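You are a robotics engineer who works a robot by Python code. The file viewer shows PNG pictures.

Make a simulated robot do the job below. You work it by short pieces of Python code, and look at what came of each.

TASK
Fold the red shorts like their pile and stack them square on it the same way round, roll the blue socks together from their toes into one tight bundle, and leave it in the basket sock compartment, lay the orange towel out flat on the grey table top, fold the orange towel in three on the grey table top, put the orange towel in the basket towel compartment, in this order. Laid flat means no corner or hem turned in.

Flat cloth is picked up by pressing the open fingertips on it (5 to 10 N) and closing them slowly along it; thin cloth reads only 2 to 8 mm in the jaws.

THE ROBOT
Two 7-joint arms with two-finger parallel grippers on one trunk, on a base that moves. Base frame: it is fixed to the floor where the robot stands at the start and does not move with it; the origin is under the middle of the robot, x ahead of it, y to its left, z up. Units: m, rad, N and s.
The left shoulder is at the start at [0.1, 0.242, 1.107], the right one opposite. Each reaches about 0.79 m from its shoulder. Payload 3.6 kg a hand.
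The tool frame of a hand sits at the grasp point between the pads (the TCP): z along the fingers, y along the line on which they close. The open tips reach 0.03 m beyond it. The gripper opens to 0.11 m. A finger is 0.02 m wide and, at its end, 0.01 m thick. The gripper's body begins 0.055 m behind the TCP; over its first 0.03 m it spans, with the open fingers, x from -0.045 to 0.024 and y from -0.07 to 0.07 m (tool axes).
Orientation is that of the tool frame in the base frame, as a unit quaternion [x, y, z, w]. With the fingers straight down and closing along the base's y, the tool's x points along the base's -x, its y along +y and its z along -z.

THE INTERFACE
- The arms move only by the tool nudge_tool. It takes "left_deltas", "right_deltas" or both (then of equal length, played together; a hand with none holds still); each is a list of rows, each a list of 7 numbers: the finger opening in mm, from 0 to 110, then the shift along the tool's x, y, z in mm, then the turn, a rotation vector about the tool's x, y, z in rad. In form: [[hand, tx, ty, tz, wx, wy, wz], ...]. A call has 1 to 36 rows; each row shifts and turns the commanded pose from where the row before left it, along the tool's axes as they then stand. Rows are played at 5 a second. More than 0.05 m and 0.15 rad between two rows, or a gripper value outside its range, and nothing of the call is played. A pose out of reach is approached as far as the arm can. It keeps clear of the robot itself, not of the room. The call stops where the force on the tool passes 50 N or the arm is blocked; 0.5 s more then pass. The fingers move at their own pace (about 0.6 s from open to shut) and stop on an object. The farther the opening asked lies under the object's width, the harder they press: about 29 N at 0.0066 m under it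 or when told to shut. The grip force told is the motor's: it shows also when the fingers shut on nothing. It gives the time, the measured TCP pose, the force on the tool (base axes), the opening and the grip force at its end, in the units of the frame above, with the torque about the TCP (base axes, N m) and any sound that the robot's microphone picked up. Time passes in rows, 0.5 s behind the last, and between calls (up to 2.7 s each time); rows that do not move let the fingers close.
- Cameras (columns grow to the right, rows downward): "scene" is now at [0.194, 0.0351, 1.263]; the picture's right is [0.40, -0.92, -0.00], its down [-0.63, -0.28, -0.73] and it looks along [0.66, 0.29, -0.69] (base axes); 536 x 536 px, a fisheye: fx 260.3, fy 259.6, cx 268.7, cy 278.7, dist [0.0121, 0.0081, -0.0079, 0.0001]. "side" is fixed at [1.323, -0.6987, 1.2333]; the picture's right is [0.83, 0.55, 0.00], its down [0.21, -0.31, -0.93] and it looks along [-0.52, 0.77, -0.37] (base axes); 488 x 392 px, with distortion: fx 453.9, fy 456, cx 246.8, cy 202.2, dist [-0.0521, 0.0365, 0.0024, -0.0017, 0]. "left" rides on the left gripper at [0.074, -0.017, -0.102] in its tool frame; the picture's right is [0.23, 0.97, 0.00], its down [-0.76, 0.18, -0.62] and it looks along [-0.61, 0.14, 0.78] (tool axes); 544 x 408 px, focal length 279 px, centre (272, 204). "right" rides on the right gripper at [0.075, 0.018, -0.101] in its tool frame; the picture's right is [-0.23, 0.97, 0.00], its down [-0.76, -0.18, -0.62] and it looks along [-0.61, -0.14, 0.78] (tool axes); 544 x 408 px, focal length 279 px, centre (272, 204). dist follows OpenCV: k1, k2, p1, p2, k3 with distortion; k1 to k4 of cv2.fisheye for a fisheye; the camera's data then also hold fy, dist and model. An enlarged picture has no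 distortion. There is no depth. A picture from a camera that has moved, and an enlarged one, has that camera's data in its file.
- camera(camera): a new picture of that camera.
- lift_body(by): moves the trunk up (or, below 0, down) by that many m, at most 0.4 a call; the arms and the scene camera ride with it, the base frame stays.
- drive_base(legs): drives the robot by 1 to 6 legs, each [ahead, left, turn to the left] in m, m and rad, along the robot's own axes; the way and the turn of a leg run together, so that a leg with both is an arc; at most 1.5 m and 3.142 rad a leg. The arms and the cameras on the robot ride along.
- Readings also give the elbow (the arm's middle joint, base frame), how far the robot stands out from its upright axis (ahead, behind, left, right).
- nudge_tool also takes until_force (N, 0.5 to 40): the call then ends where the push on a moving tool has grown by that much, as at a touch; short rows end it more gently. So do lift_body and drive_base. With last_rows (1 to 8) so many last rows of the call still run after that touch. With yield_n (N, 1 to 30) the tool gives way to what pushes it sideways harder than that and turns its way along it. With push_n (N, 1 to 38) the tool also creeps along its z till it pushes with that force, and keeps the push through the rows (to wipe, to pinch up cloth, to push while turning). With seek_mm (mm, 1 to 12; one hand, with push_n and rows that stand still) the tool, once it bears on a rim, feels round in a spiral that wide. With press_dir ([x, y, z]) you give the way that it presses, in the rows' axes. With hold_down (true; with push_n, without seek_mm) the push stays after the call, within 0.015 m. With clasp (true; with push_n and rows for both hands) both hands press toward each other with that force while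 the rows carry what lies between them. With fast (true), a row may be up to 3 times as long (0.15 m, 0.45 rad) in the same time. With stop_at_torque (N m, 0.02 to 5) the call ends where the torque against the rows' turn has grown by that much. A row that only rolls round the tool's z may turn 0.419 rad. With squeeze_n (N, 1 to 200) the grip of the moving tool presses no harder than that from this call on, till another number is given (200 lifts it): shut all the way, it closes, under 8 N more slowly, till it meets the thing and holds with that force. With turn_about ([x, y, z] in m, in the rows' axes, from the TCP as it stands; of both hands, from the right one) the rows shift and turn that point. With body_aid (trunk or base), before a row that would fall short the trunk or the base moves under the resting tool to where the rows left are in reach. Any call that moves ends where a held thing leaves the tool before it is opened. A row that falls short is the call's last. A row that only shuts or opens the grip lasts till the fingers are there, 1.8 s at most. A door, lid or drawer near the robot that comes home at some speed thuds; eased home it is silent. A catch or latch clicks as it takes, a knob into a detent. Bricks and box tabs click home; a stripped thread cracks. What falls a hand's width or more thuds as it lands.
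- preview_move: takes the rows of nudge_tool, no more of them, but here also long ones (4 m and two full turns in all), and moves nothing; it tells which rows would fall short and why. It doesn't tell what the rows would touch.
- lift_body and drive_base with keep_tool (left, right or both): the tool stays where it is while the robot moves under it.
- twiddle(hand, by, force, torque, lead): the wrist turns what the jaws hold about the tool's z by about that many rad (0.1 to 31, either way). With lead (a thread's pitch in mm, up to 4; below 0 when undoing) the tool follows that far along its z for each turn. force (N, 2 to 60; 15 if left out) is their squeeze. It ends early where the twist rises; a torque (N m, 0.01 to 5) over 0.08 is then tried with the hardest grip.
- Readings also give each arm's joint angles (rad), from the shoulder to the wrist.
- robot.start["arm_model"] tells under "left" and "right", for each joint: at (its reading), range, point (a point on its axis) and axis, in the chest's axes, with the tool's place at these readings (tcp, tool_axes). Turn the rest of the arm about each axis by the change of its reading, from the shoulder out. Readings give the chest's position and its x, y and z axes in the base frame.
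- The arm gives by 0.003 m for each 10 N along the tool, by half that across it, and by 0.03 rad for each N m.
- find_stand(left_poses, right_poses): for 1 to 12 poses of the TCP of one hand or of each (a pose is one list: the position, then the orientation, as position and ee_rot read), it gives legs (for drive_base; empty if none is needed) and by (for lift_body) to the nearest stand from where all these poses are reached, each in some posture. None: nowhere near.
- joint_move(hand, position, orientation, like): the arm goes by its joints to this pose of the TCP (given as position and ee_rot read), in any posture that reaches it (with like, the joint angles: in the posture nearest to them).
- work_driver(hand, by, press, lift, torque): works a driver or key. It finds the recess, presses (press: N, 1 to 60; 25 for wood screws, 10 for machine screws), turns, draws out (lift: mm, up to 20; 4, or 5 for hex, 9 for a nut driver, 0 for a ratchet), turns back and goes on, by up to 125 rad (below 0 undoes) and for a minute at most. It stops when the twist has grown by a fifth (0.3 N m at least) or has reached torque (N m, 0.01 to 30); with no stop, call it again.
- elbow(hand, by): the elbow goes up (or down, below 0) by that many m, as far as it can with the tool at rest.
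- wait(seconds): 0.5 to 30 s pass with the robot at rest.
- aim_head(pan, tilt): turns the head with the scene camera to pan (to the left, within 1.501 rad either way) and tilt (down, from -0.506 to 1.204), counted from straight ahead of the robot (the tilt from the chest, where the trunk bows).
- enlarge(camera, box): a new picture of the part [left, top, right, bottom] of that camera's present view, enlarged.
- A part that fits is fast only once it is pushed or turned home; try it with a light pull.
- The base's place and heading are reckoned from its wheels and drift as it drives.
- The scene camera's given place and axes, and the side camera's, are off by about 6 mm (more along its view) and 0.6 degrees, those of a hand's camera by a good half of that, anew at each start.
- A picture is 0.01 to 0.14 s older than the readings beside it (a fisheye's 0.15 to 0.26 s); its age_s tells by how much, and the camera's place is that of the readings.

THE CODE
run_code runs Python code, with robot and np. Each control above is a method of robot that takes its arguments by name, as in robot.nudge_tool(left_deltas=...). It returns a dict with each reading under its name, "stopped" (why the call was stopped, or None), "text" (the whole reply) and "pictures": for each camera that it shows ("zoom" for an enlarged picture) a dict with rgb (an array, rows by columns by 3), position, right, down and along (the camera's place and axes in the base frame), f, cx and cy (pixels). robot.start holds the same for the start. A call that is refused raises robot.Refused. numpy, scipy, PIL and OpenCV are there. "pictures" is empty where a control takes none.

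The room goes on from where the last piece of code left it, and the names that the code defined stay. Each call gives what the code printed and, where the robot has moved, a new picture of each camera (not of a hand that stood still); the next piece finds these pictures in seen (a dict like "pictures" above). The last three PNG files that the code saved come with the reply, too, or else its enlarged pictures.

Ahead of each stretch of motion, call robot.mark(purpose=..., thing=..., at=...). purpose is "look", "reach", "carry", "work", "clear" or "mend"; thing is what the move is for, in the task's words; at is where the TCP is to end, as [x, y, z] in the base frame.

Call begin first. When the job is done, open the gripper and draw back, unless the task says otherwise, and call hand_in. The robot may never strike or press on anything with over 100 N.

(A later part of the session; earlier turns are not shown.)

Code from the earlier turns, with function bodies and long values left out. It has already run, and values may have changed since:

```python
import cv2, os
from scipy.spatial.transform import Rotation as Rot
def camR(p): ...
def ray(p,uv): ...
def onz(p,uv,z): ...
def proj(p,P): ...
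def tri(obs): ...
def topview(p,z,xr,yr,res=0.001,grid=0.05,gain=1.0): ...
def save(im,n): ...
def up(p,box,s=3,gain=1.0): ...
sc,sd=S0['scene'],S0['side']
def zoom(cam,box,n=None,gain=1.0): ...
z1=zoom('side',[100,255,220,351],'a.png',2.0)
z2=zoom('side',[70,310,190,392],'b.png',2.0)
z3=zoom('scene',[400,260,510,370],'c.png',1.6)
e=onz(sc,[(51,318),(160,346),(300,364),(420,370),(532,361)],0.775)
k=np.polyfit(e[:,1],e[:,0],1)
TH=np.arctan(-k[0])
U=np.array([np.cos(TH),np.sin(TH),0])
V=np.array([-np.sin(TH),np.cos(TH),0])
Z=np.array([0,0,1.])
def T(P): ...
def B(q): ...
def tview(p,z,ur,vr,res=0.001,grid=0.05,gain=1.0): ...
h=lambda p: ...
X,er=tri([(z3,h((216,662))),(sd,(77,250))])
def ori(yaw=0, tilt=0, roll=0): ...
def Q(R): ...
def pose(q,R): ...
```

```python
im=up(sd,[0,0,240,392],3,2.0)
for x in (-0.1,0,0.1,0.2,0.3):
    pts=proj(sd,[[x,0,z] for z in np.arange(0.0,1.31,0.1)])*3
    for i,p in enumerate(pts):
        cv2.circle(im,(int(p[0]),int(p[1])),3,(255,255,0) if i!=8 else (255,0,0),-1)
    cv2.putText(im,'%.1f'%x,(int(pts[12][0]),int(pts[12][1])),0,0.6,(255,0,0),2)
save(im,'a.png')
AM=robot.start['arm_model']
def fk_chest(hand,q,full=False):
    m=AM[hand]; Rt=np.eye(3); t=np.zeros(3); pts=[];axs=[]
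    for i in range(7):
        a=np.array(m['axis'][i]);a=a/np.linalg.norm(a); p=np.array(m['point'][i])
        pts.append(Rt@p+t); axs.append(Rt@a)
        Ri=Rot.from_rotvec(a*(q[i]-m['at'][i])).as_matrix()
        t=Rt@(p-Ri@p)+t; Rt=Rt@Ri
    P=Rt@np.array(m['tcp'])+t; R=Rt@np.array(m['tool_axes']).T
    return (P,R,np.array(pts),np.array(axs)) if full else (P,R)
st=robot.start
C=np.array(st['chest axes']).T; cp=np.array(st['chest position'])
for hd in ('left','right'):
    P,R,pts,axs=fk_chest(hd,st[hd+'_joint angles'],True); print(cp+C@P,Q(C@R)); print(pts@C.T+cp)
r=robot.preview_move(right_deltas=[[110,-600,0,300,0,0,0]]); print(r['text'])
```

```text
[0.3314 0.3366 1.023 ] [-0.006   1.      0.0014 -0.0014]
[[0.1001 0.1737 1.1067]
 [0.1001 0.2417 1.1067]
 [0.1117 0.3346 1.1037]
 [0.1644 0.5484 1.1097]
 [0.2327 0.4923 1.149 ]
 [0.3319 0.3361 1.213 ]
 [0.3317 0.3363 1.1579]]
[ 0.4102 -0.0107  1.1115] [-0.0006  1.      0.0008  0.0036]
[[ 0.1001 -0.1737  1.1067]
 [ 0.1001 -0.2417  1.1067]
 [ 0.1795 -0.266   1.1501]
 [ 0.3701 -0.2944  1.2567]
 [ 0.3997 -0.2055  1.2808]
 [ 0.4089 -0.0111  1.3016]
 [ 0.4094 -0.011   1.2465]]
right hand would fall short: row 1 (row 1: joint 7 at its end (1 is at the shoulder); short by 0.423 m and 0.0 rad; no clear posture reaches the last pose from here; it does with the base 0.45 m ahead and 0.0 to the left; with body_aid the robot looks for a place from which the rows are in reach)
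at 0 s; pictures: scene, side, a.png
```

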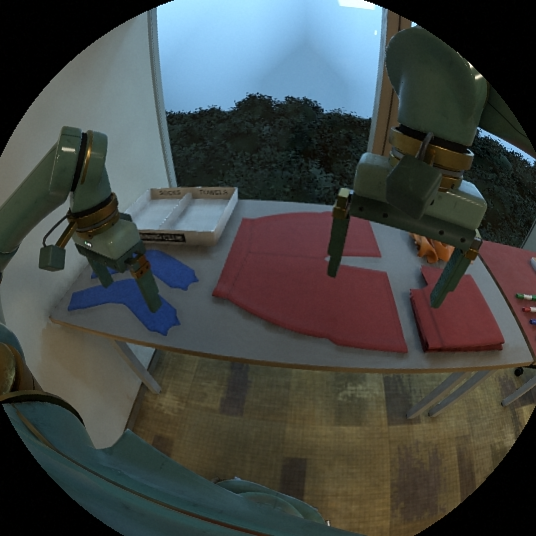

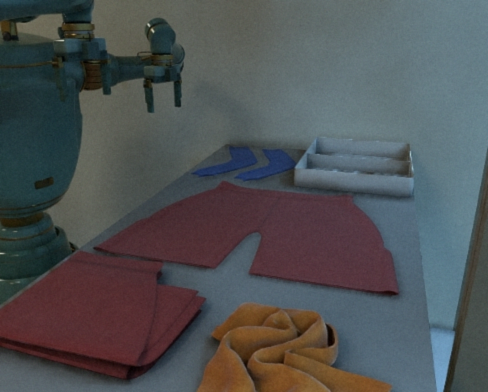

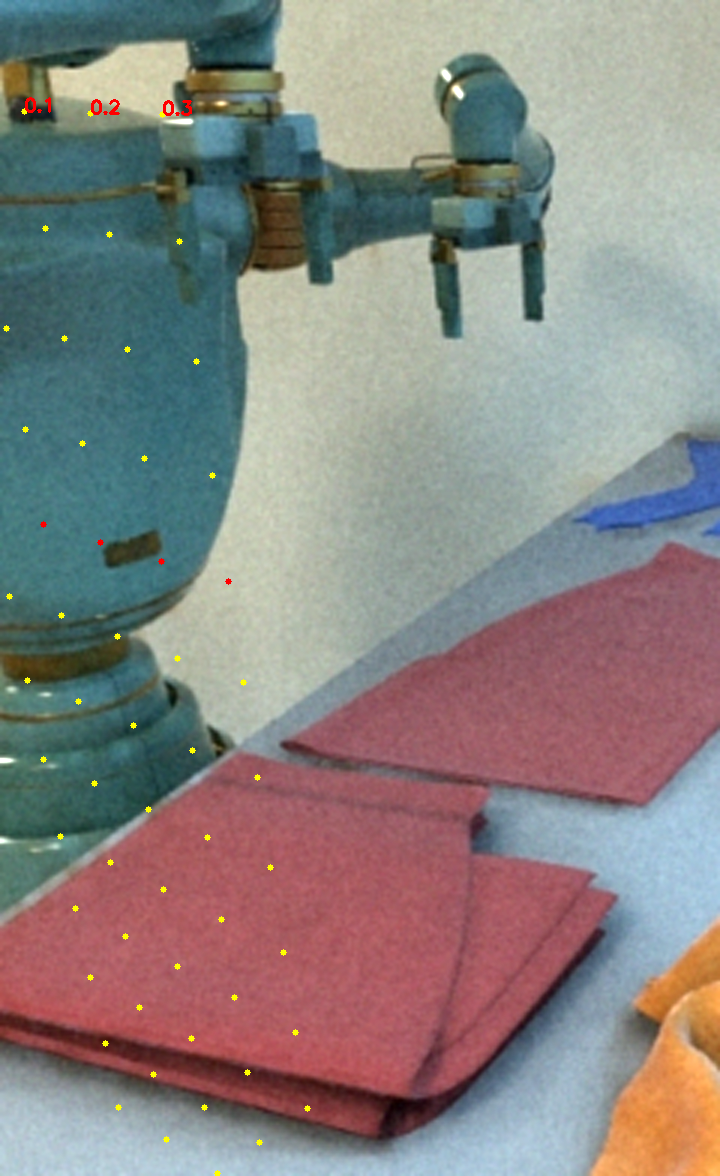

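```python
from scipy.optimize import least_squares
from scipy.spatial.transform import Slerp
from scipy.interpolate import PchipInterpolator
ST=dict(robot.start)
def upd(r,show=True):
    for k,v in r.items():
        if k not in('pictures','text'): ST[k]=v
    if show: status(r)
    return r
def cur(h): return T(ST[h+'_position']),Rot.from_quat(ST[h+'_ee_rot']).as_matrix()
def basep():
    x,y,a=ST['robot x, y, heading']; q=T([x,y,0]); return np.array([q[0],q[1],np.degrees(a-TH)])
def status(r=None):
    if r is not None and r.get('stopped'): print('STOPPED:',r['stopped'])
    if r is not None:
        for l in r['text'].split('\n'):
            if not any(l.startswith(s) for s in('left_','right_','time','trunk','robot x','stands','chest','head pan')): print('  >',l)
    for h in('left','right'):
        p,R=cur(h); print(h,'p',p,'z',T(R[:,2]).round(2),'y',T(R[:,1]).round(2),'w %.4f gf %.1f'%(ST[h+'_width'],ST[h+'_grasp_force']),'F',T(ST[h+'_ft_force']).round(1),'q',np.round(ST[h+'_joint angles'],2),'elb',T(ST[h+'_elbow']).round(2))
    print('t',ST['time'],'base',basep(),'chest',T(ST['chest position']))
def path(h,wps,start=None):
    """wps: list of (n_rows, pos(table axes) or None, R or None, opening or None); smooth through the points"""
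    p0,R0,w0=start if start else (*cur(h),GW[h])
    ts=[0];P=[p0];Rs=[R0];W=[w0]
    for n,p,R,w in wps:
        ts.append(ts[-1]+n);P.append(P[-1] if p is None else np.array(p,float));Rs.append(Rs[-1] if R is None else R);W.append(W[-1] if w is None else w)
    t=np.arange(1,ts[-1]+1)
    tt=[-1]+ts+[ts[-1]+1]
    Pi=PchipInterpolator(tt,np.array([P[0]]+P+[P[-1]]))(t)
    Ri=Slerp(ts,Rot.from_matrix(np.array(Rs)))(t).as_matrix()
    Wi=np.interp(t,ts,W)
    return [(Pi[i],Ri[i],Wi[i]) for i in range(len(t))]
def rows(h,pts,start=None,lim=(0.0499,0.1499)):
    p,R=start if start else cur(h); out=[]
    for q,S,w in pts:
        d=R.T@B(np.array(q)-p); rv=Rot.from_matrix(R.T@S).as_rotvec()
        roll=np.hypot(rv[0],rv[1])<1e-6 and np.linalg.norm(d)<1e-6
        if lim: assert np.linalg.norm(d)<lim[0] and (np.linalg.norm(rv)<lim[1] or roll),('row too long',h,len(out),np.linalg.norm(d),np.linalg.norm(rv))
        out.append([float(np.clip(w,0,110))]+[float(x) for x in d*1000]+[float(x) for x in rv]); p,R=np.array(q),S
    return out
GW={'left':110,'right':110}
def args(L,Rr,lim=(0.0499,0.1499)):
    a={}
    if L is not None: a['left_deltas']=rows('left',L,lim=lim)
    if Rr is not None: a['right_deltas']=rows('right',Rr,lim=lim)
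    return a
def prev(L=None,R=None):
    t=robot.preview_move(**args(L,R,None))['text']; print('PREVIEW:',t); return t
def go(L=None,R=None,show=True,**kw):
    r=robot.nudge_tool(**args(L,R,(0.1499,0.449) if kw.get('fast') else (0.0499,0.1499)),**kw)
    if L is not None: GW['left']=L[-1][2]
    if R is not None: GW['right']=R[-1][2]
    return upd(r,show)
def mark(purpose,thing,q): robot.mark(purpose=purpose,thing=thing,at=[float(x) for x in B(q)])
def chest_for(bu,bv,bdeg,pitch=0.2264):
    a=TH+np.radians(bdeg); Rz=Rot.from_rotvec([0,0,a]).as_matrix(); Ry=Rot.from_rotvec([0,pitch,0]).as_matrix()
    Lc=0.3615
    return B([bu,bv,0])+Rz@np.array([0.003+Lc*np.sin(pitch),0,1.1109-Lc*np.cos(0.2264)+Lc*np.cos(pitch)]),Rz@Ry
def ik(h,p,R,stand,q0=None,pitch=0.2264,wreg=0.003):
    cp,C=chest_for(*stand,pitch); pt=C.T@(B(p)-cp); Rt=C.T@R; rg=np.array(AM[h]['range'])
    q0=np.clip(ST[h+'_joint angles'] if q0 is None else q0,rg[:,0]+0.031,rg[:,1]-0.031)
    def f(q):
        P,S=fk_chest(h,q); return np.r_[(P-pt)*5,Rot.from_matrix(S@Rt.T).as_rotvec(),wreg*(q-q0)]
    s=least_squares(f,q0,bounds=(rg[:,0]+0.03,rg[:,1]-0.03),max_nfev=60)
    return s.x,np.linalg.norm(s.fun[:3])/5,np.linalg.norm(s.fun[3:6])
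def chain(h,lst):
    q=None
    for p,R,stand in lst:
        q,e,er=ik(h,p,R,stand,q); print(h,np.round(p,3),stand,q.round(2),'err %.3f %.3f'%(e,er))
s1=(0.03,-0.06,0); s2=(0.24,-0.06,0)
chain('left',[((0.635,0.15,0.80),ori(0,30),s1),((0.45,0.15,0.95),ori(0,10),s1),((0.6,0.15,0.97),ori(0,0),s2),((0.73,0.15,0.82),ori(0,-35),s2)])
chain('right',[((0.52,-0.27,0.80),ori(0,30),s1),((0.38,-0.27,1.04),ori(0,10),s1),((0.6,-0.27,1.08),ori(0,0),s2),((0.84,-0.27,0.82),ori(0,-25),s2)])
```

```text
left [0.635 0.15  0.8  ] (0.03, -0.06, 0) [ 1.18  0.71 -1.19  1.74  1.14 -1.53  1.44] err 0.000 0.000
left [0.45 0.15 0.95] (0.03, -0.06, 0) [ 1.78  0.98 -1.44  2.35  2.14 -1.99  2.01] err 0.000 0.000
left [0.6  0.15 0.97] (0.24, -0.06, 0) [ 1.91  1.01 -1.47  2.43  2.43 -2.03  2.11] err 0.000 0.000
left [0.73 0.15 0.82] (0.24, -0.06, 0) [ 1.54  0.56 -1.57  1.3   2.66 -2.31  1.61] err 0.000 0.000
right [ 0.52 -0.27  0.8 ] (0.03, -0.06, 0) [ 1.88  0.82 -2.21  2.19 -2.83  1.27 -1.77] err 0.000 0.000
right [ 0.38 -0.27  1.04] (0.03, -0.06, 0) [ 2.5   1.01 -1.78  2.48 -1.77  1.82 -2.28] err 0.001 0.006
right [ 0.6  -0.27  1.08] (0.24, -0.06, 0) [ 2.54  0.95 -1.78  2.27 -1.63  1.97 -2.5 ] err 0.000 0.000
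right [ 0.84 -0.27  0.82] (0.24, -0.06, 0) [ 1.87  0.38 -2.14  1.09 -1.57  1.65 -2.97] err 0.021 0.178
at 0 s; pictures: none, as the robot has not moved
```

```python
def leg_to(bu,bv,bdeg):
    x,y,a=ST['robot x, y, heading']; t=B([bu,bv,0]); d=np.array([t[0]-x,t[1]-y]); th=TH+np.radians(bdeg)-a
    dl=np.array([[np.cos(a),np.sin(a)],[-np.sin(a),np.cos(a)]])@d
    if abs(th)>1e-4:
        Vm=np.array([[np.sin(th),-(1-np.cos(th))],[1-np.cos(th),np.sin(th)]])/th; dl=np.linalg.solve(Vm,dl)
    return [float(dl[0]),float(dl[1]),float(th)]
mark('reach','red shorts',(0.635,0.15,0.81))
lg=leg_to(0.03,-0.06,0); print(lg)
r=upd(robot.drive_base(legs=[lg]))
r=upd(robot.aim_head(pan=0.0,tilt=0.62),False)
```

```text
[0.04163151174235797, -0.055176517492718534, 0.285718656397195]
left p [0.363  0.2792 1.0227] z [-0.  0. -1.] y [-0.02  1.    0.  ] w 0.1099 gf 0.1 F [0.  0.  0.2] q [ 1.54  1.44 -0.85  2.4   2.86 -2.46  1.97] elb [0.19 0.49 1.11]
right p [ 0.4445 -0.0683  1.1097] z [ 0.01 -0.   -1.  ] y [-0.01  1.   -0.  ] w 0.1099 gf 0.1 F [ 0.4 -0.3  0. ] q [ 2.3   0.26 -1.5   1.74 -1.76  2.06 -2.31] elb [ 0.41 -0.35  1.26]
t 1.2 base [ 0.0344 -0.0584  0.3026] chest [ 0.1149 -0.0596  1.1106]
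at 2 s; pictures: scene, right, left, side
```

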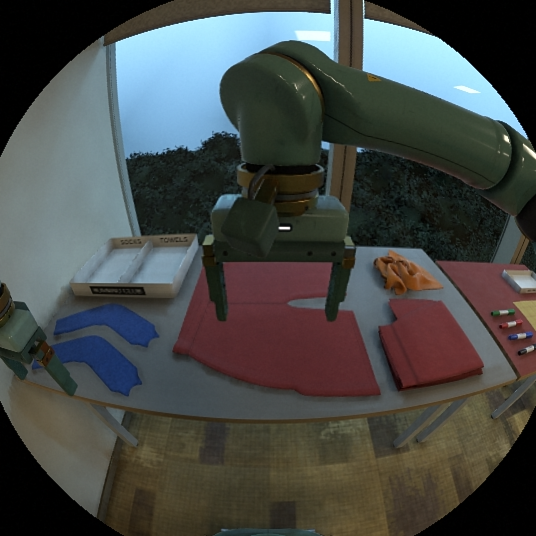

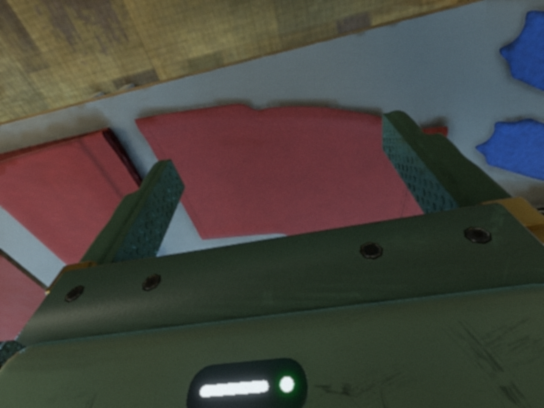

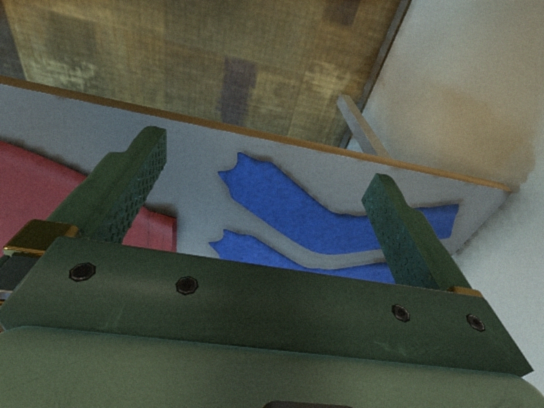

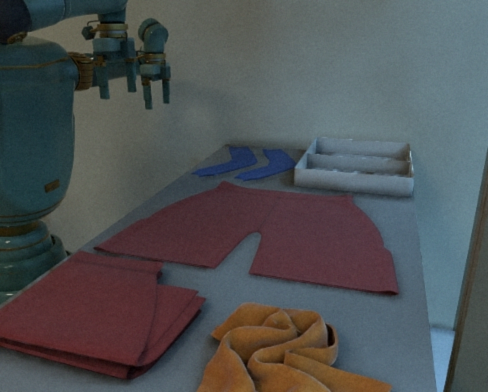

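```python
P1={k:dict(v) for k,v in seen.items()}
a=tview(seen['scene'],0.778,(0.42,1.2),(-0.8,0.35),res=0.001,gain=1.4); save(a,'a.png')
a=tview(seen['right'],0.778,(0.42,0.9),(-0.7,0.35),res=0.001,gain=1.4); b=tview(seen['left'],0.778,(0.42,0.9),(-0.35,0.7),res=0.001,gain=1.4)
save(np.vstack([a,b]),'b.png')
zt=zoom('scene',[365,235,455,305],'c.png',1.3)
```

```text
at 2 s; pictures: a.png, b.png, c.png
```

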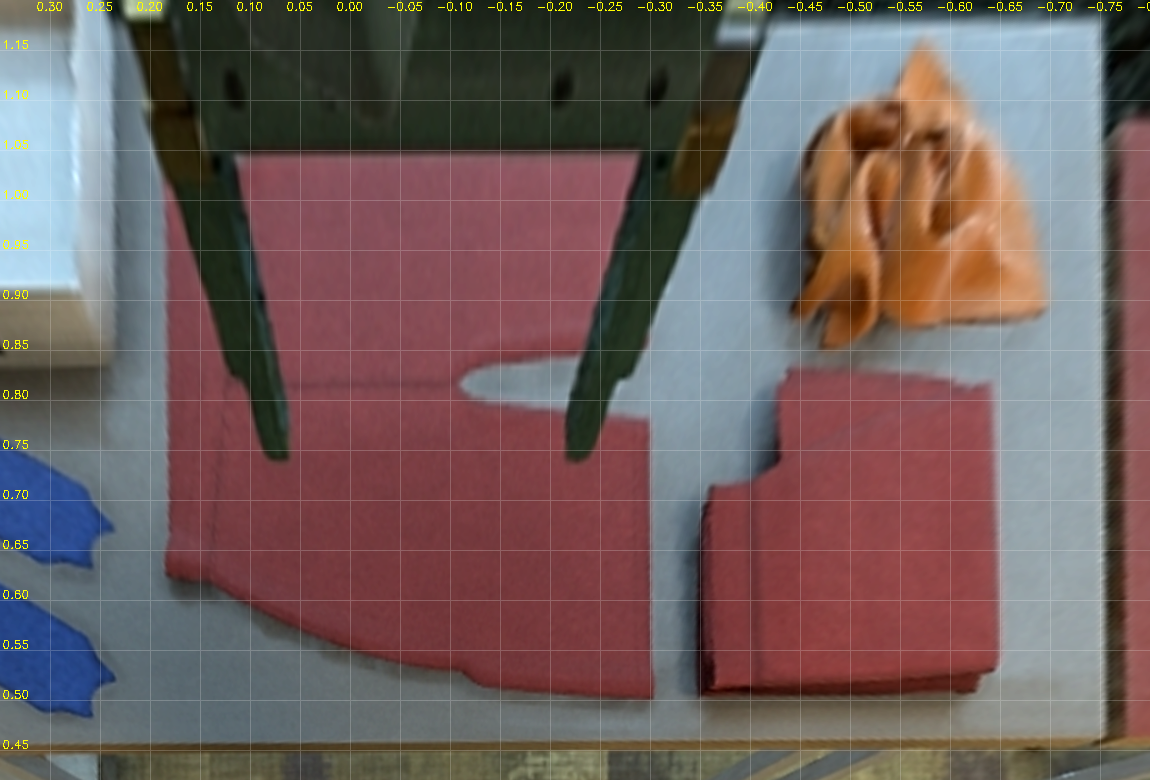

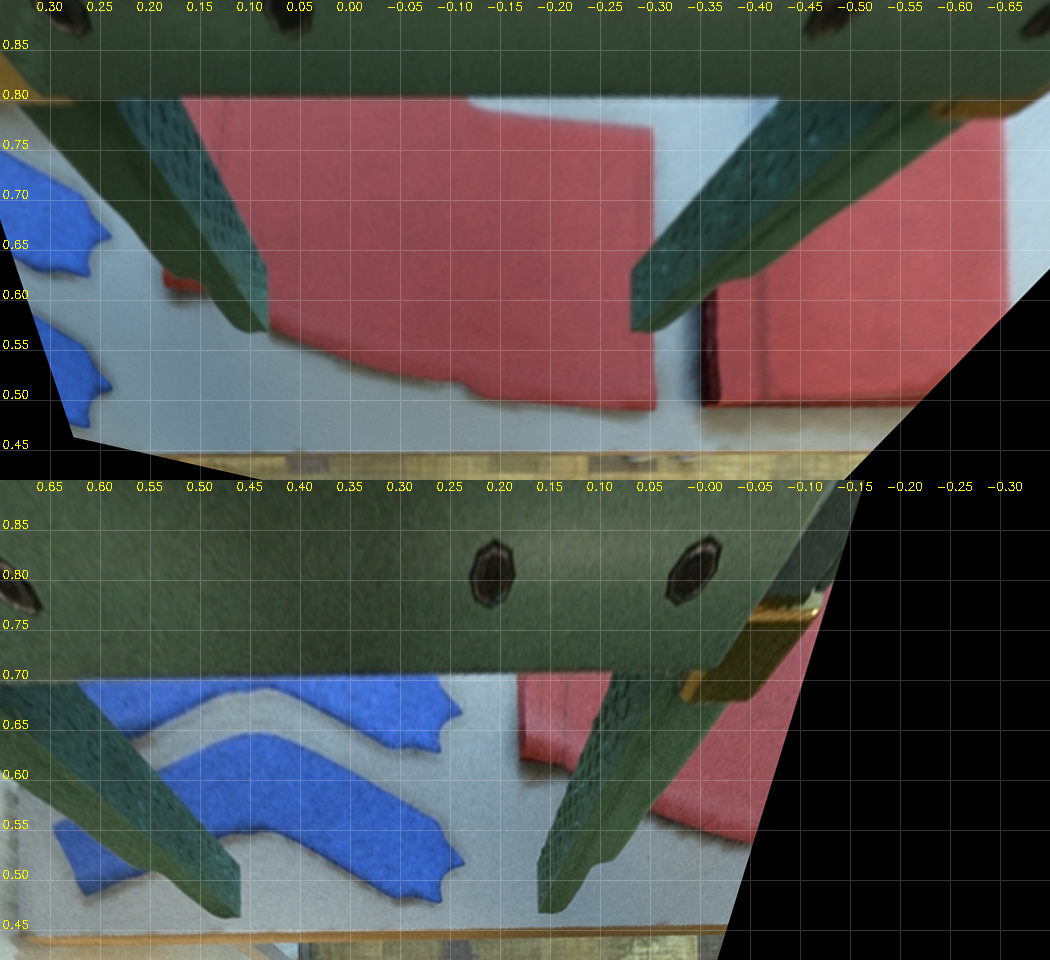

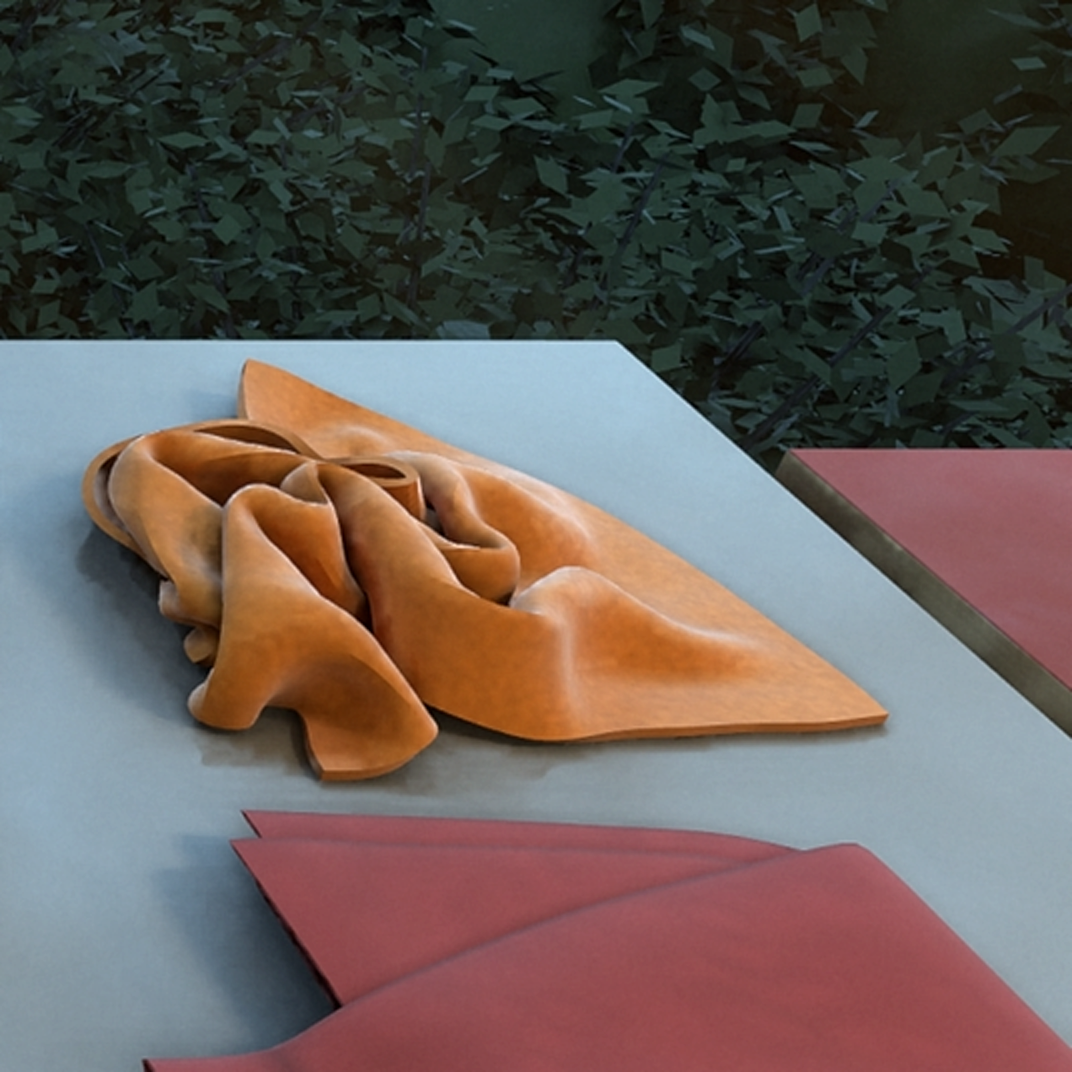

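```python
L=path('left',[(7,(0.57,0.165,0.92),ori(),70),(5,(0.634,0.14,0.84),ori(),55)])
R=path('right',[(7,(0.50,-0.23,0.95),ori(),70),(5,(0.515,-0.26,0.84),ori(),55)])
t=prev(L,R)
if 'short' not in t:
    mark('reach','red shorts',(0.634,0.14,0.81)); r=go(L,R)
```

```text
PREVIEW: every row is in reach
  > left joints allow a turn about the tool's z of: [4.538, -1.571]
  > right joints allow a turn about the tool's z of: [5.934, -0.524]
left p [0.634  0.1396 0.8409] z [-0.  0. -1.] y [-0.  1.  0.] w 0.0550 gf 0.1 F [-0.1 -0.3  0.2] q [ 1.31  0.45 -0.97  1.32  1.84 -2.24  1.48] elb [0.4  0.3  0.98]
right p [ 0.5151 -0.2603  0.8404] z [-0.  0. -1.] y [-0.  1.  0.] w 0.0550 gf 0.0 F [0.1 0.3 0.2] q [ 1.81  0.79 -1.84  1.93 -2.12  1.58 -2.47] elb [ 0.37 -0.5   1.1 ]
t 5.9 base [ 0.0344 -0.0584  0.3026] chest [ 0.1143 -0.0596  1.1114]
at 6 s; pictures: scene, right, left, side
```

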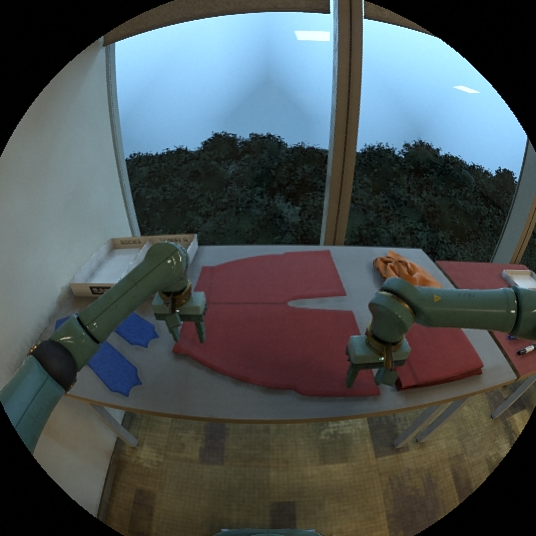

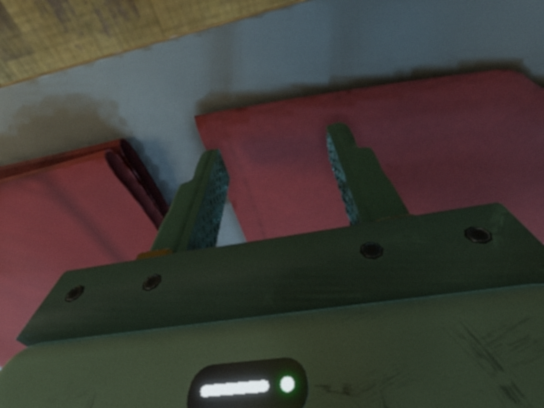

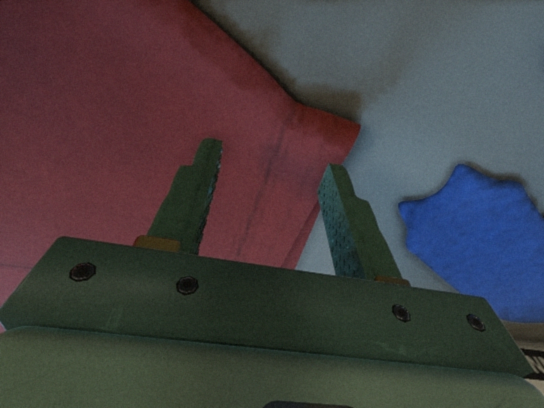

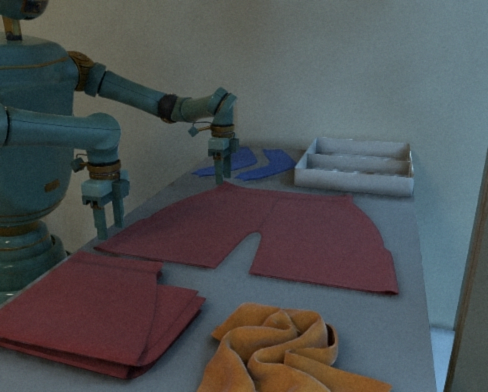

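```python
P2={k:dict(v) for k,v in seen.items()}
def foot(im,h,ur,vr,res,p=None,R=None,w=None):
    p0,R0=cur(h); p=p0 if p is None else np.array(p); R=R0 if R is None else R; w=ST[h+'_width'] if w is None else w
    x,y,z=T(R[:,0]),T(R[:,1]),T(R[:,2]); c=p+0.03*z
    for s in(-1,1):
        q=[c+s*(w/2+a)*y+b*x for a,b in((0,-.01),(0,.01),(.01,.01),(.01,-.01))]
        cv2.polylines(im,[np.int32([[(vr[1]-k[1])/res,(ur[1]-k[0])/res] for k in q])],True,(0,255,0),1)
    return im
def handview(h,z=0.778,half=0.12,res=0.0004,gain=1.5,pic=None,**kw):
    p,R=cur(h); c=p+0.03*T(R[:,2]); ur=(c[0]-half,c[0]+half); vr=(c[1]-half,c[1]+half)
    return foot(tview(pic or seen[h],z,ur,vr,res,0.02,gain),h,ur,vr,res,**kw)
def cat(ims):
    H=max(i.shape[0] for i in ims); return np.hstack([np.pad(i,((0,H-i.shape[0]),(0,4),(0,0))) for i in ims])
save(cat([handview('left',0.78),handview('right',0.778)]),'a.png')
print(T(tri([(P2['right'],(195,117)),(P1['right'],(135,119))])[0]),T(tri([(P2['left'],(361,125)),(P1['left'],(176,251))])[0]))
```

```text
[ 0.489  -0.2999  0.7846] [0.6089 0.1839 0.8386]
at 6 s; pictures: a.png
```

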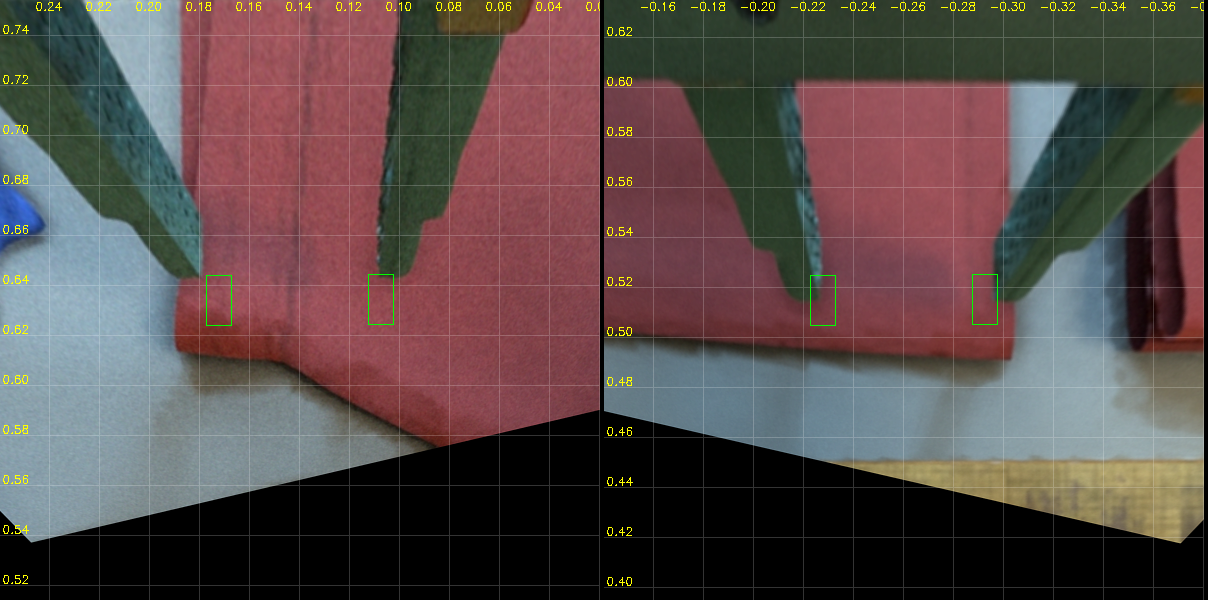

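```python
L=path('left',[(3,(0.627,0.141,0.818),ori(),55)]); R=path('right',[(3,(0.509,-0.258,0.816),ori(),55)])
r=go(L,R)
def still(h,n,w=None):
    p,R=cur(h); return [(p,R,GW[h] if w is None else w)]*n
r=go(still('left',5),still('right',5),push_n=7)
```

```text
> left joints allow a turn about the tool's z of: [4.538, -1.571]
  > right joints allow a turn about the tool's z of: [5.934, -0.698]
left p [0.6271 0.1413 0.8182] z [-0.  0. -1.] y [-0.  1.  0.] w 0.0550 gf 0.0 F [ 0.4 -0.2  0.2] q [ 1.24  0.45 -0.94  1.34  1.78 -2.22  1.45] elb [0.39 0.3  0.97]
right p [ 0.5086 -0.2575  0.8166] z [ 0.  0. -1.] y [0. 1. 0.] w 0.0550 gf 0.1 F [0.4 0.6 1.3] q [ 1.76  0.79 -1.86  1.94 -2.16  1.53 -2.41] elb [ 0.37 -0.5   1.09]
t 6.9 base [ 0.0344 -0.0583  0.3026] chest [ 0.1146 -0.0598  1.1105]
  > left joints allow a turn about the tool's z of: [4.363, -1.571]
  > right joints allow a turn about the tool's z of: [5.934, -0.698]
left p [0.6268 0.1414 0.8109] z [ 0.  0. -1.] y [0. 1. 0.] w 0.0550 gf 0.0 F [ 1.2 -0.3  6. ] q [ 1.23  0.44 -0.94  1.33  1.75 -2.2   1.43] elb [0.39 0.3  0.96]
right p [ 0.5086 -0.2574  0.8157] z [ 0.01 -0.   -1.  ] y [ 0.  1. -0.] w 0.0550 gf 0.1 F [0.9 0.3 6.6] q [ 1.76  0.79 -1.86  1.94 -2.17  1.53 -2.4 ] elb [ 0.38 -0.5   1.09]
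t 8.1 base [ 0.0344 -0.0583  0.3026] chest [ 0.1137 -0.06    1.1108]
at 8 s; pictures: scene, right, left, side
```

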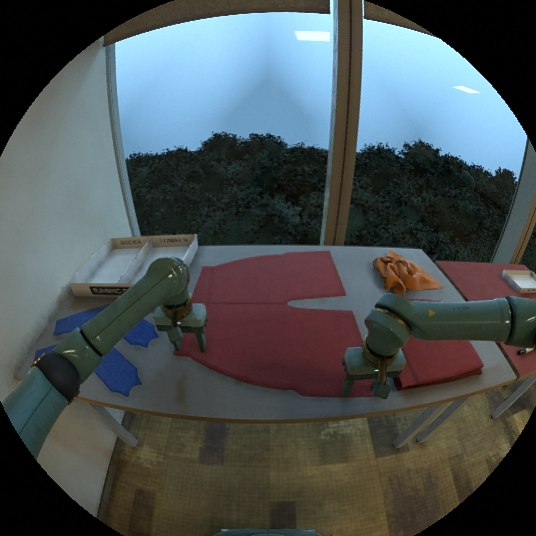

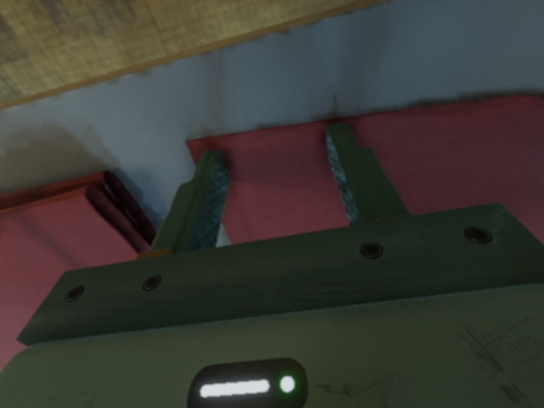

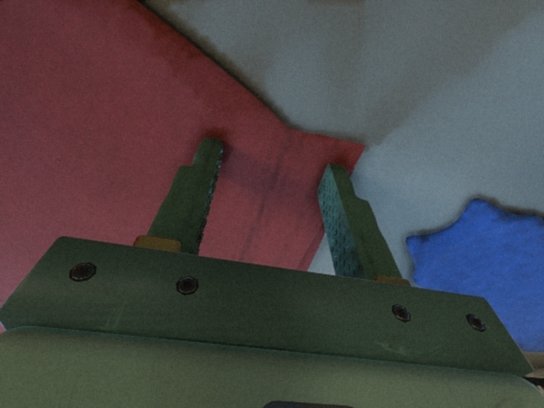

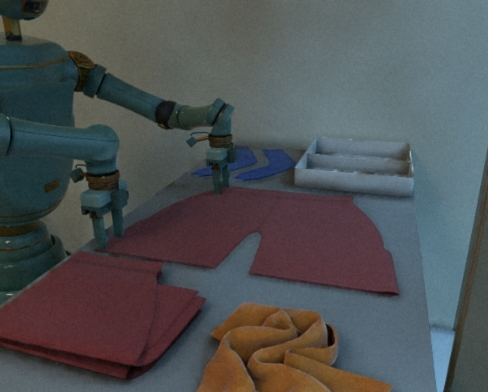

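```python
def pinch_pts(h,ws,shift=(0,0,0),hold=2):
    p,R=cur(h); w0=GW[h]; out=[]
    for w in ws: out.append((p+np.array(shift)*(w0-w)/w0,R,w))
    return out+[out[-1]]*hold
ws=[49,43,37,31,25,19,13,0]
mark('work','red shorts',(0.627,0.118,0.811))
r=go(pinch_pts('left',ws,(0,-0.023,0)),pinch_pts('right',ws,(0,0.023,0)),push_n=7)
```

```text
> left joints allow a turn about the tool's z of: [4.363, -1.571]
  > right joints allow a turn about the tool's z of: [5.76, -0.698]
left p [0.6269 0.1187 0.8132] z [ 0.  0. -1.] y [0. 1. 0.] w 0.0072 gf 23.8 F [1.3 1.4 8.3] q [ 1.24  0.4  -0.96  1.32  1.75 -2.2   1.47] elb [0.39 0.28 0.96]
right p [ 0.5086 -0.235   0.8159] z [ 0.01 -0.   -1.  ] y [ 0.01  1.   -0.  ] w 0.0084 gf 27.4 F [ 0.8 -1.4  7.3] q [ 1.75  0.72 -1.85  1.92 -2.17  1.54 -2.35] elb [ 0.39 -0.49  1.09]
t 10.4 base [ 0.0344 -0.0583  0.3026] chest [ 0.1135 -0.06    1.1107]
at 10 s; pictures: scene, right, left, side
```

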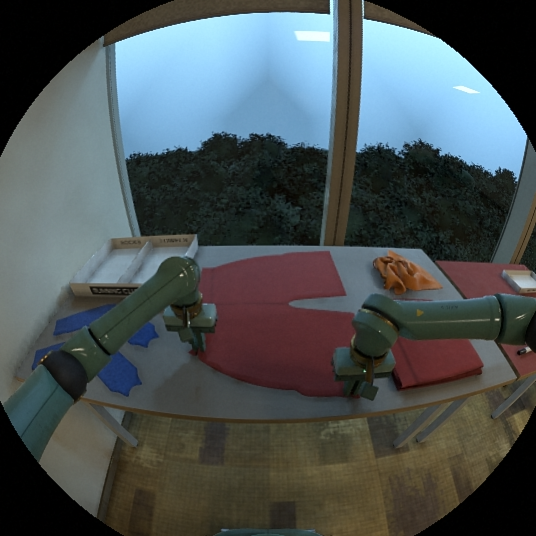

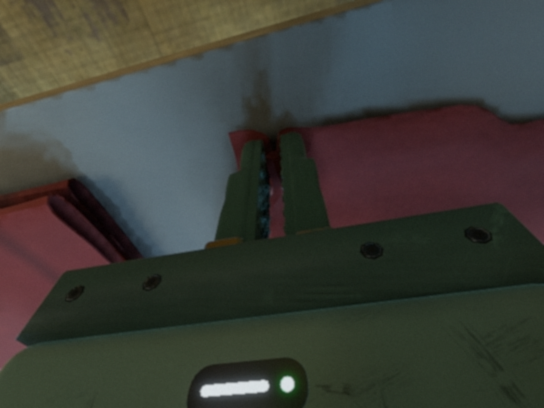

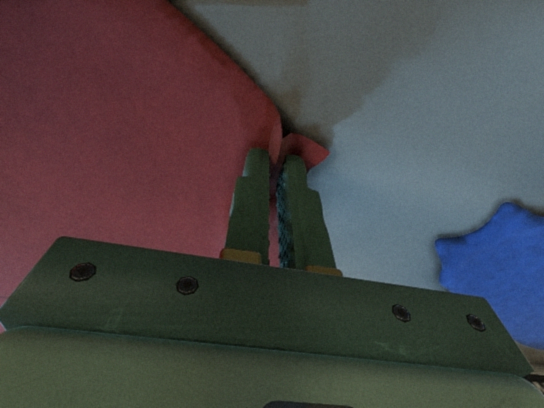

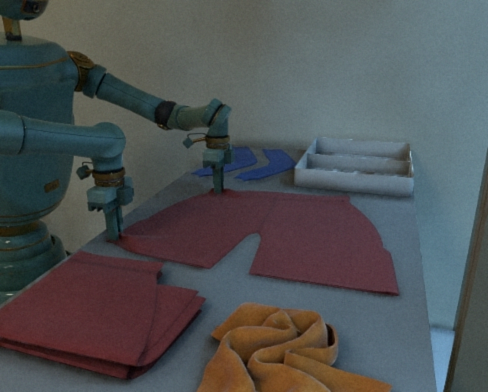

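```python
def arcpts(h,seq):
    # seq: (n, u_centre, angle deg, tilt)
    r0,v0,z0=ARC[h]
    return [(n,(uc-r0*np.cos(np.radians(a)),v0,z0+r0*np.sin(np.radians(a))),ori(0,t),0) for n,uc,a,t in seq]
ARC={'left':(0.183,0.1187,0.813),'right':(0.301,-0.235,0.816)}
seq=[(3,0.805,10,0),(4,0.76,28,0),(5,0.67,43,0),(6,0.575,50,0)]
L=path('left',arcpts('left',seq));R=path('right',arcpts('right',seq))
t=prev(L,R)
if 'short' not in t:
    mark('work','red shorts',L[-1][0]); r=go(L,R)
```

```text
PREVIEW: every row is in reach
  > left joints allow a turn about the tool's z of: [5.585, -1.571]
  > right joints allow a turn about the tool's z of: [5.76, -0.698]
left p [0.4575 0.1186 0.9502] z [-0.   -0.01 -1.  ] y [ 0.    1.   -0.01] w 0.0060 gf 19.8 F [ 0.6 -1.2 -0.4] q [ 1.58  0.78 -1.21  2.17  2.41 -2.31  2.19] elb [0.37 0.38 1.07]
right p [ 0.3827 -0.2351  1.0434] z [-0.01 -0.   -1.  ] y [-0.01  1.   -0.  ] w 0.0082 gf 26.8 F [ 0.5  0.7 -0.6] q [ 2.25  0.87 -1.55  2.35 -1.76  1.99 -2.31] elb [ 0.34 -0.52  1.2 ]
t 14.4 base [ 0.0344 -0.0584  0.3026] chest [ 0.1142 -0.0599  1.1108]
at 14 s; pictures: scene, right, left, side
```

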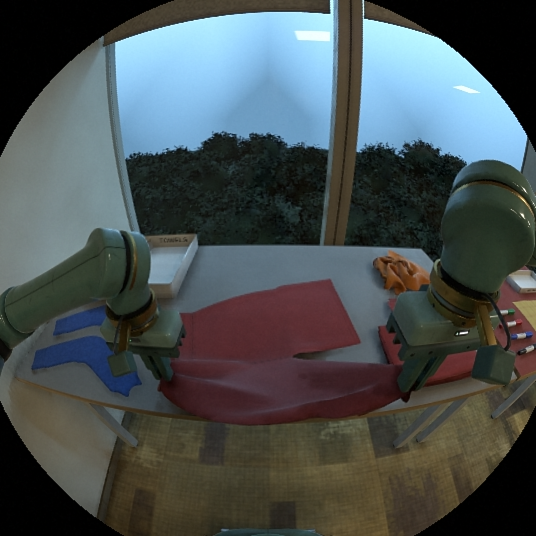

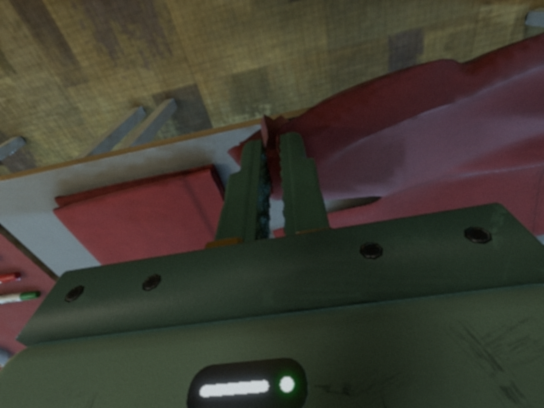

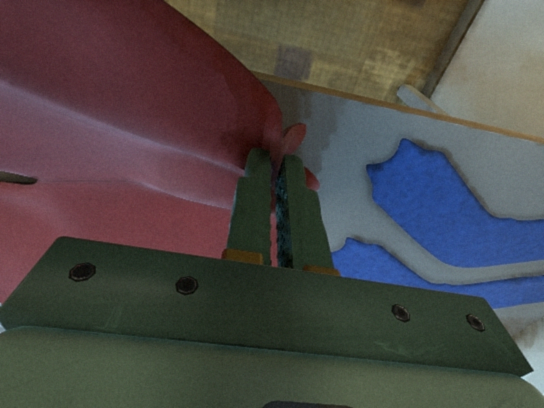

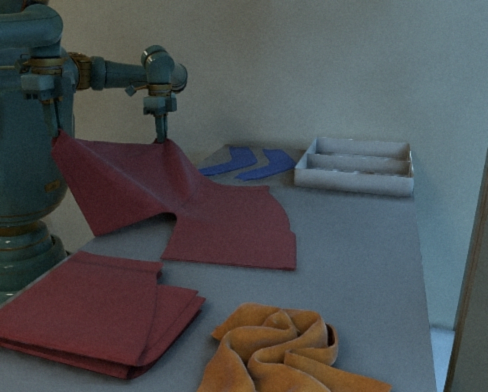

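```python
P3={k:dict(v) for k,v in seen.items()}
save(cat([tview(seen['scene'],0.782,(0.42,1.05),(-0.42,0.28),res=0.001,gain=1.5),tview(seen['side'],0.782,(0.42,1.05),(-0.42,0.28),res=0.001,gain=1.8)]),'a.png')
zoom('side',[40,110,310,290],'b.png',1.8)
```

```text
at 15 s; pictures: a.png, b.png
```

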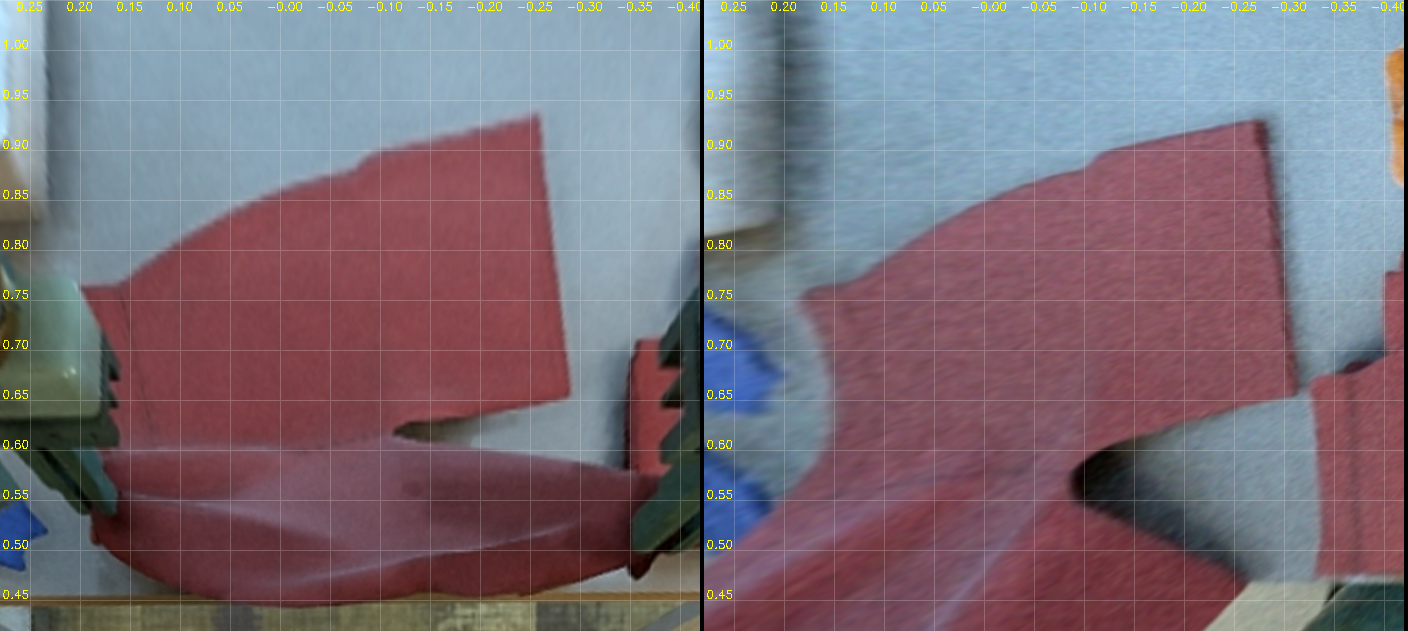

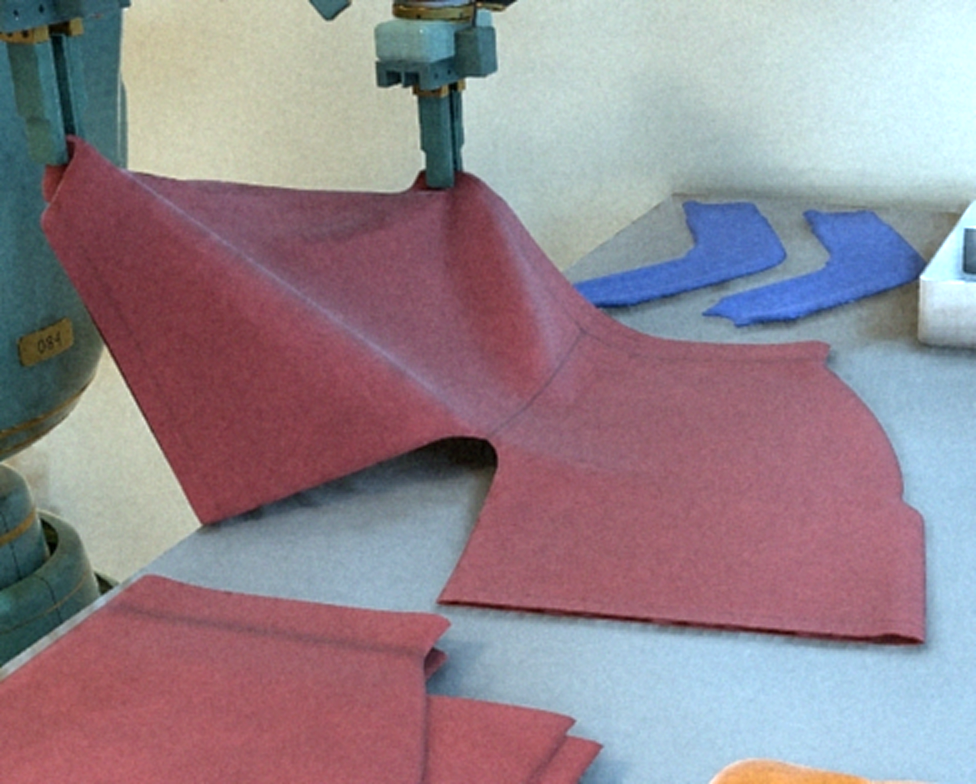

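```python
L=path('left',[(5,(0.461,0.114,0.958),ori(),0)]);R=path('right',[(5,(0.471,-0.227,1.095),ori(),0)])
t=prev(L,R)
if 'short' not in t:
    mark('work','red shorts',(0.72,-0.213,1.095)); r=go(L,R)
    lg=leg_to(0.262,-0.097,7); print(lg)
    r=upd(robot.drive_base(legs=[lg]))
```

```text
PREVIEW: every row is in reach
  > left joints allow a turn about the tool's z of: [5.585, -1.571]
  > right joints allow a turn about the tool's z of: [5.934, -0.349]
left p [0.4612 0.1136 0.958 ] z [-0.  0. -1.] y [-0.  1.  0.] w 0.0060 gf 19.6 F [ 0.2 -0.5 -0.8] q [ 1.62  0.76 -1.23  2.14  2.44 -2.31  2.21] elb [0.37 0.38 1.08]
right p [ 0.4706 -0.2274  1.0956] z [ 0.  0. -1.] y [0.01 1.   0.  ] w 0.0082 gf 26.4 F [-0.4  0.4 -0.8] q [ 2.34  0.73 -1.64  1.94 -1.8   2.1  -2.62] elb [ 0.35 -0.49  1.24]
t 16.2 base [ 0.0344 -0.0584  0.3026] chest [ 0.1142 -0.0599  1.1108]
[0.22481561389414334, -0.053036734415274796, 0.1168917040367981]
left p [0.667  0.1246 0.9583] z [-0.  0. -1.] y [-0.12  0.99  0.  ] w 0.0060 gf 19.9 F [-0.2 -0.5 -0.3] q [ 1.62  0.76 -1.23  2.14  2.44 -2.31  2.21] elb [0.55 0.38 1.08]
right p [ 0.7169 -0.2126  1.0959] z [ 0.  0. -1.] y [-0.11  0.99  0.  ] w 0.0082 gf 26.5 F [-0.4  0.1 -0.8] q [ 2.34  0.73 -1.64  1.94 -1.8   2.1  -2.62] elb [ 0.63 -0.48  1.24]
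t 19.9 base [ 0.2629 -0.1018  7.1781] chest [ 0.3428 -0.0885  1.1109]
at 20 s; pictures: scene, right, left, side
```

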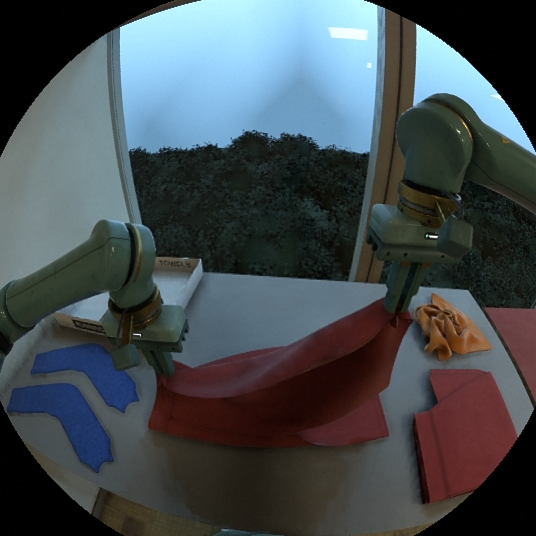

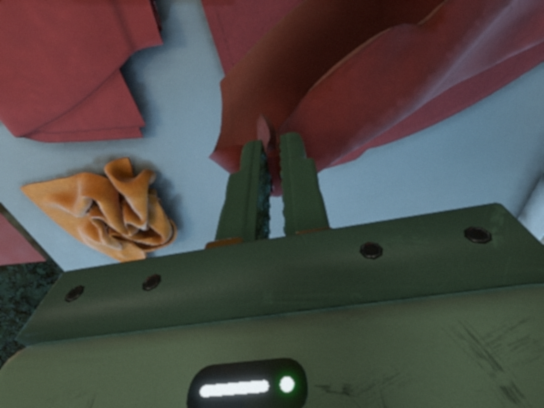

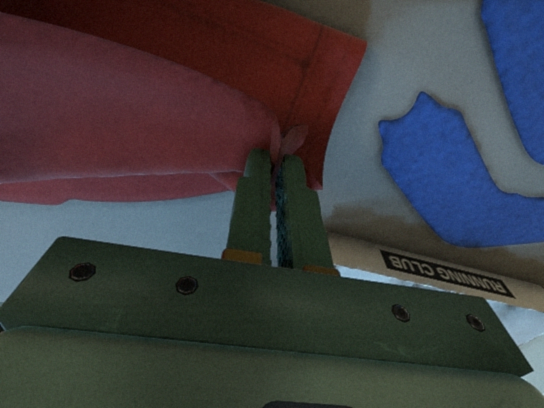

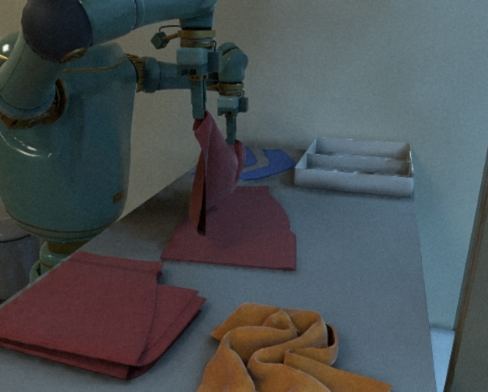

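```python
P4={k:dict(v) for k,v in seen.items()}
zoom('side',[130,100,320,280],'a.png',1.8)
zoom('scene',[140,270,440,470],'b.png',1.8)
save(tview(seen['scene'],0.782,(0.42,1.2),(-0.78,0.7),res=0.00125,gain=1.5),'c.png')
```

```text
at 21 s; pictures: a.png, b.png, c.png
```

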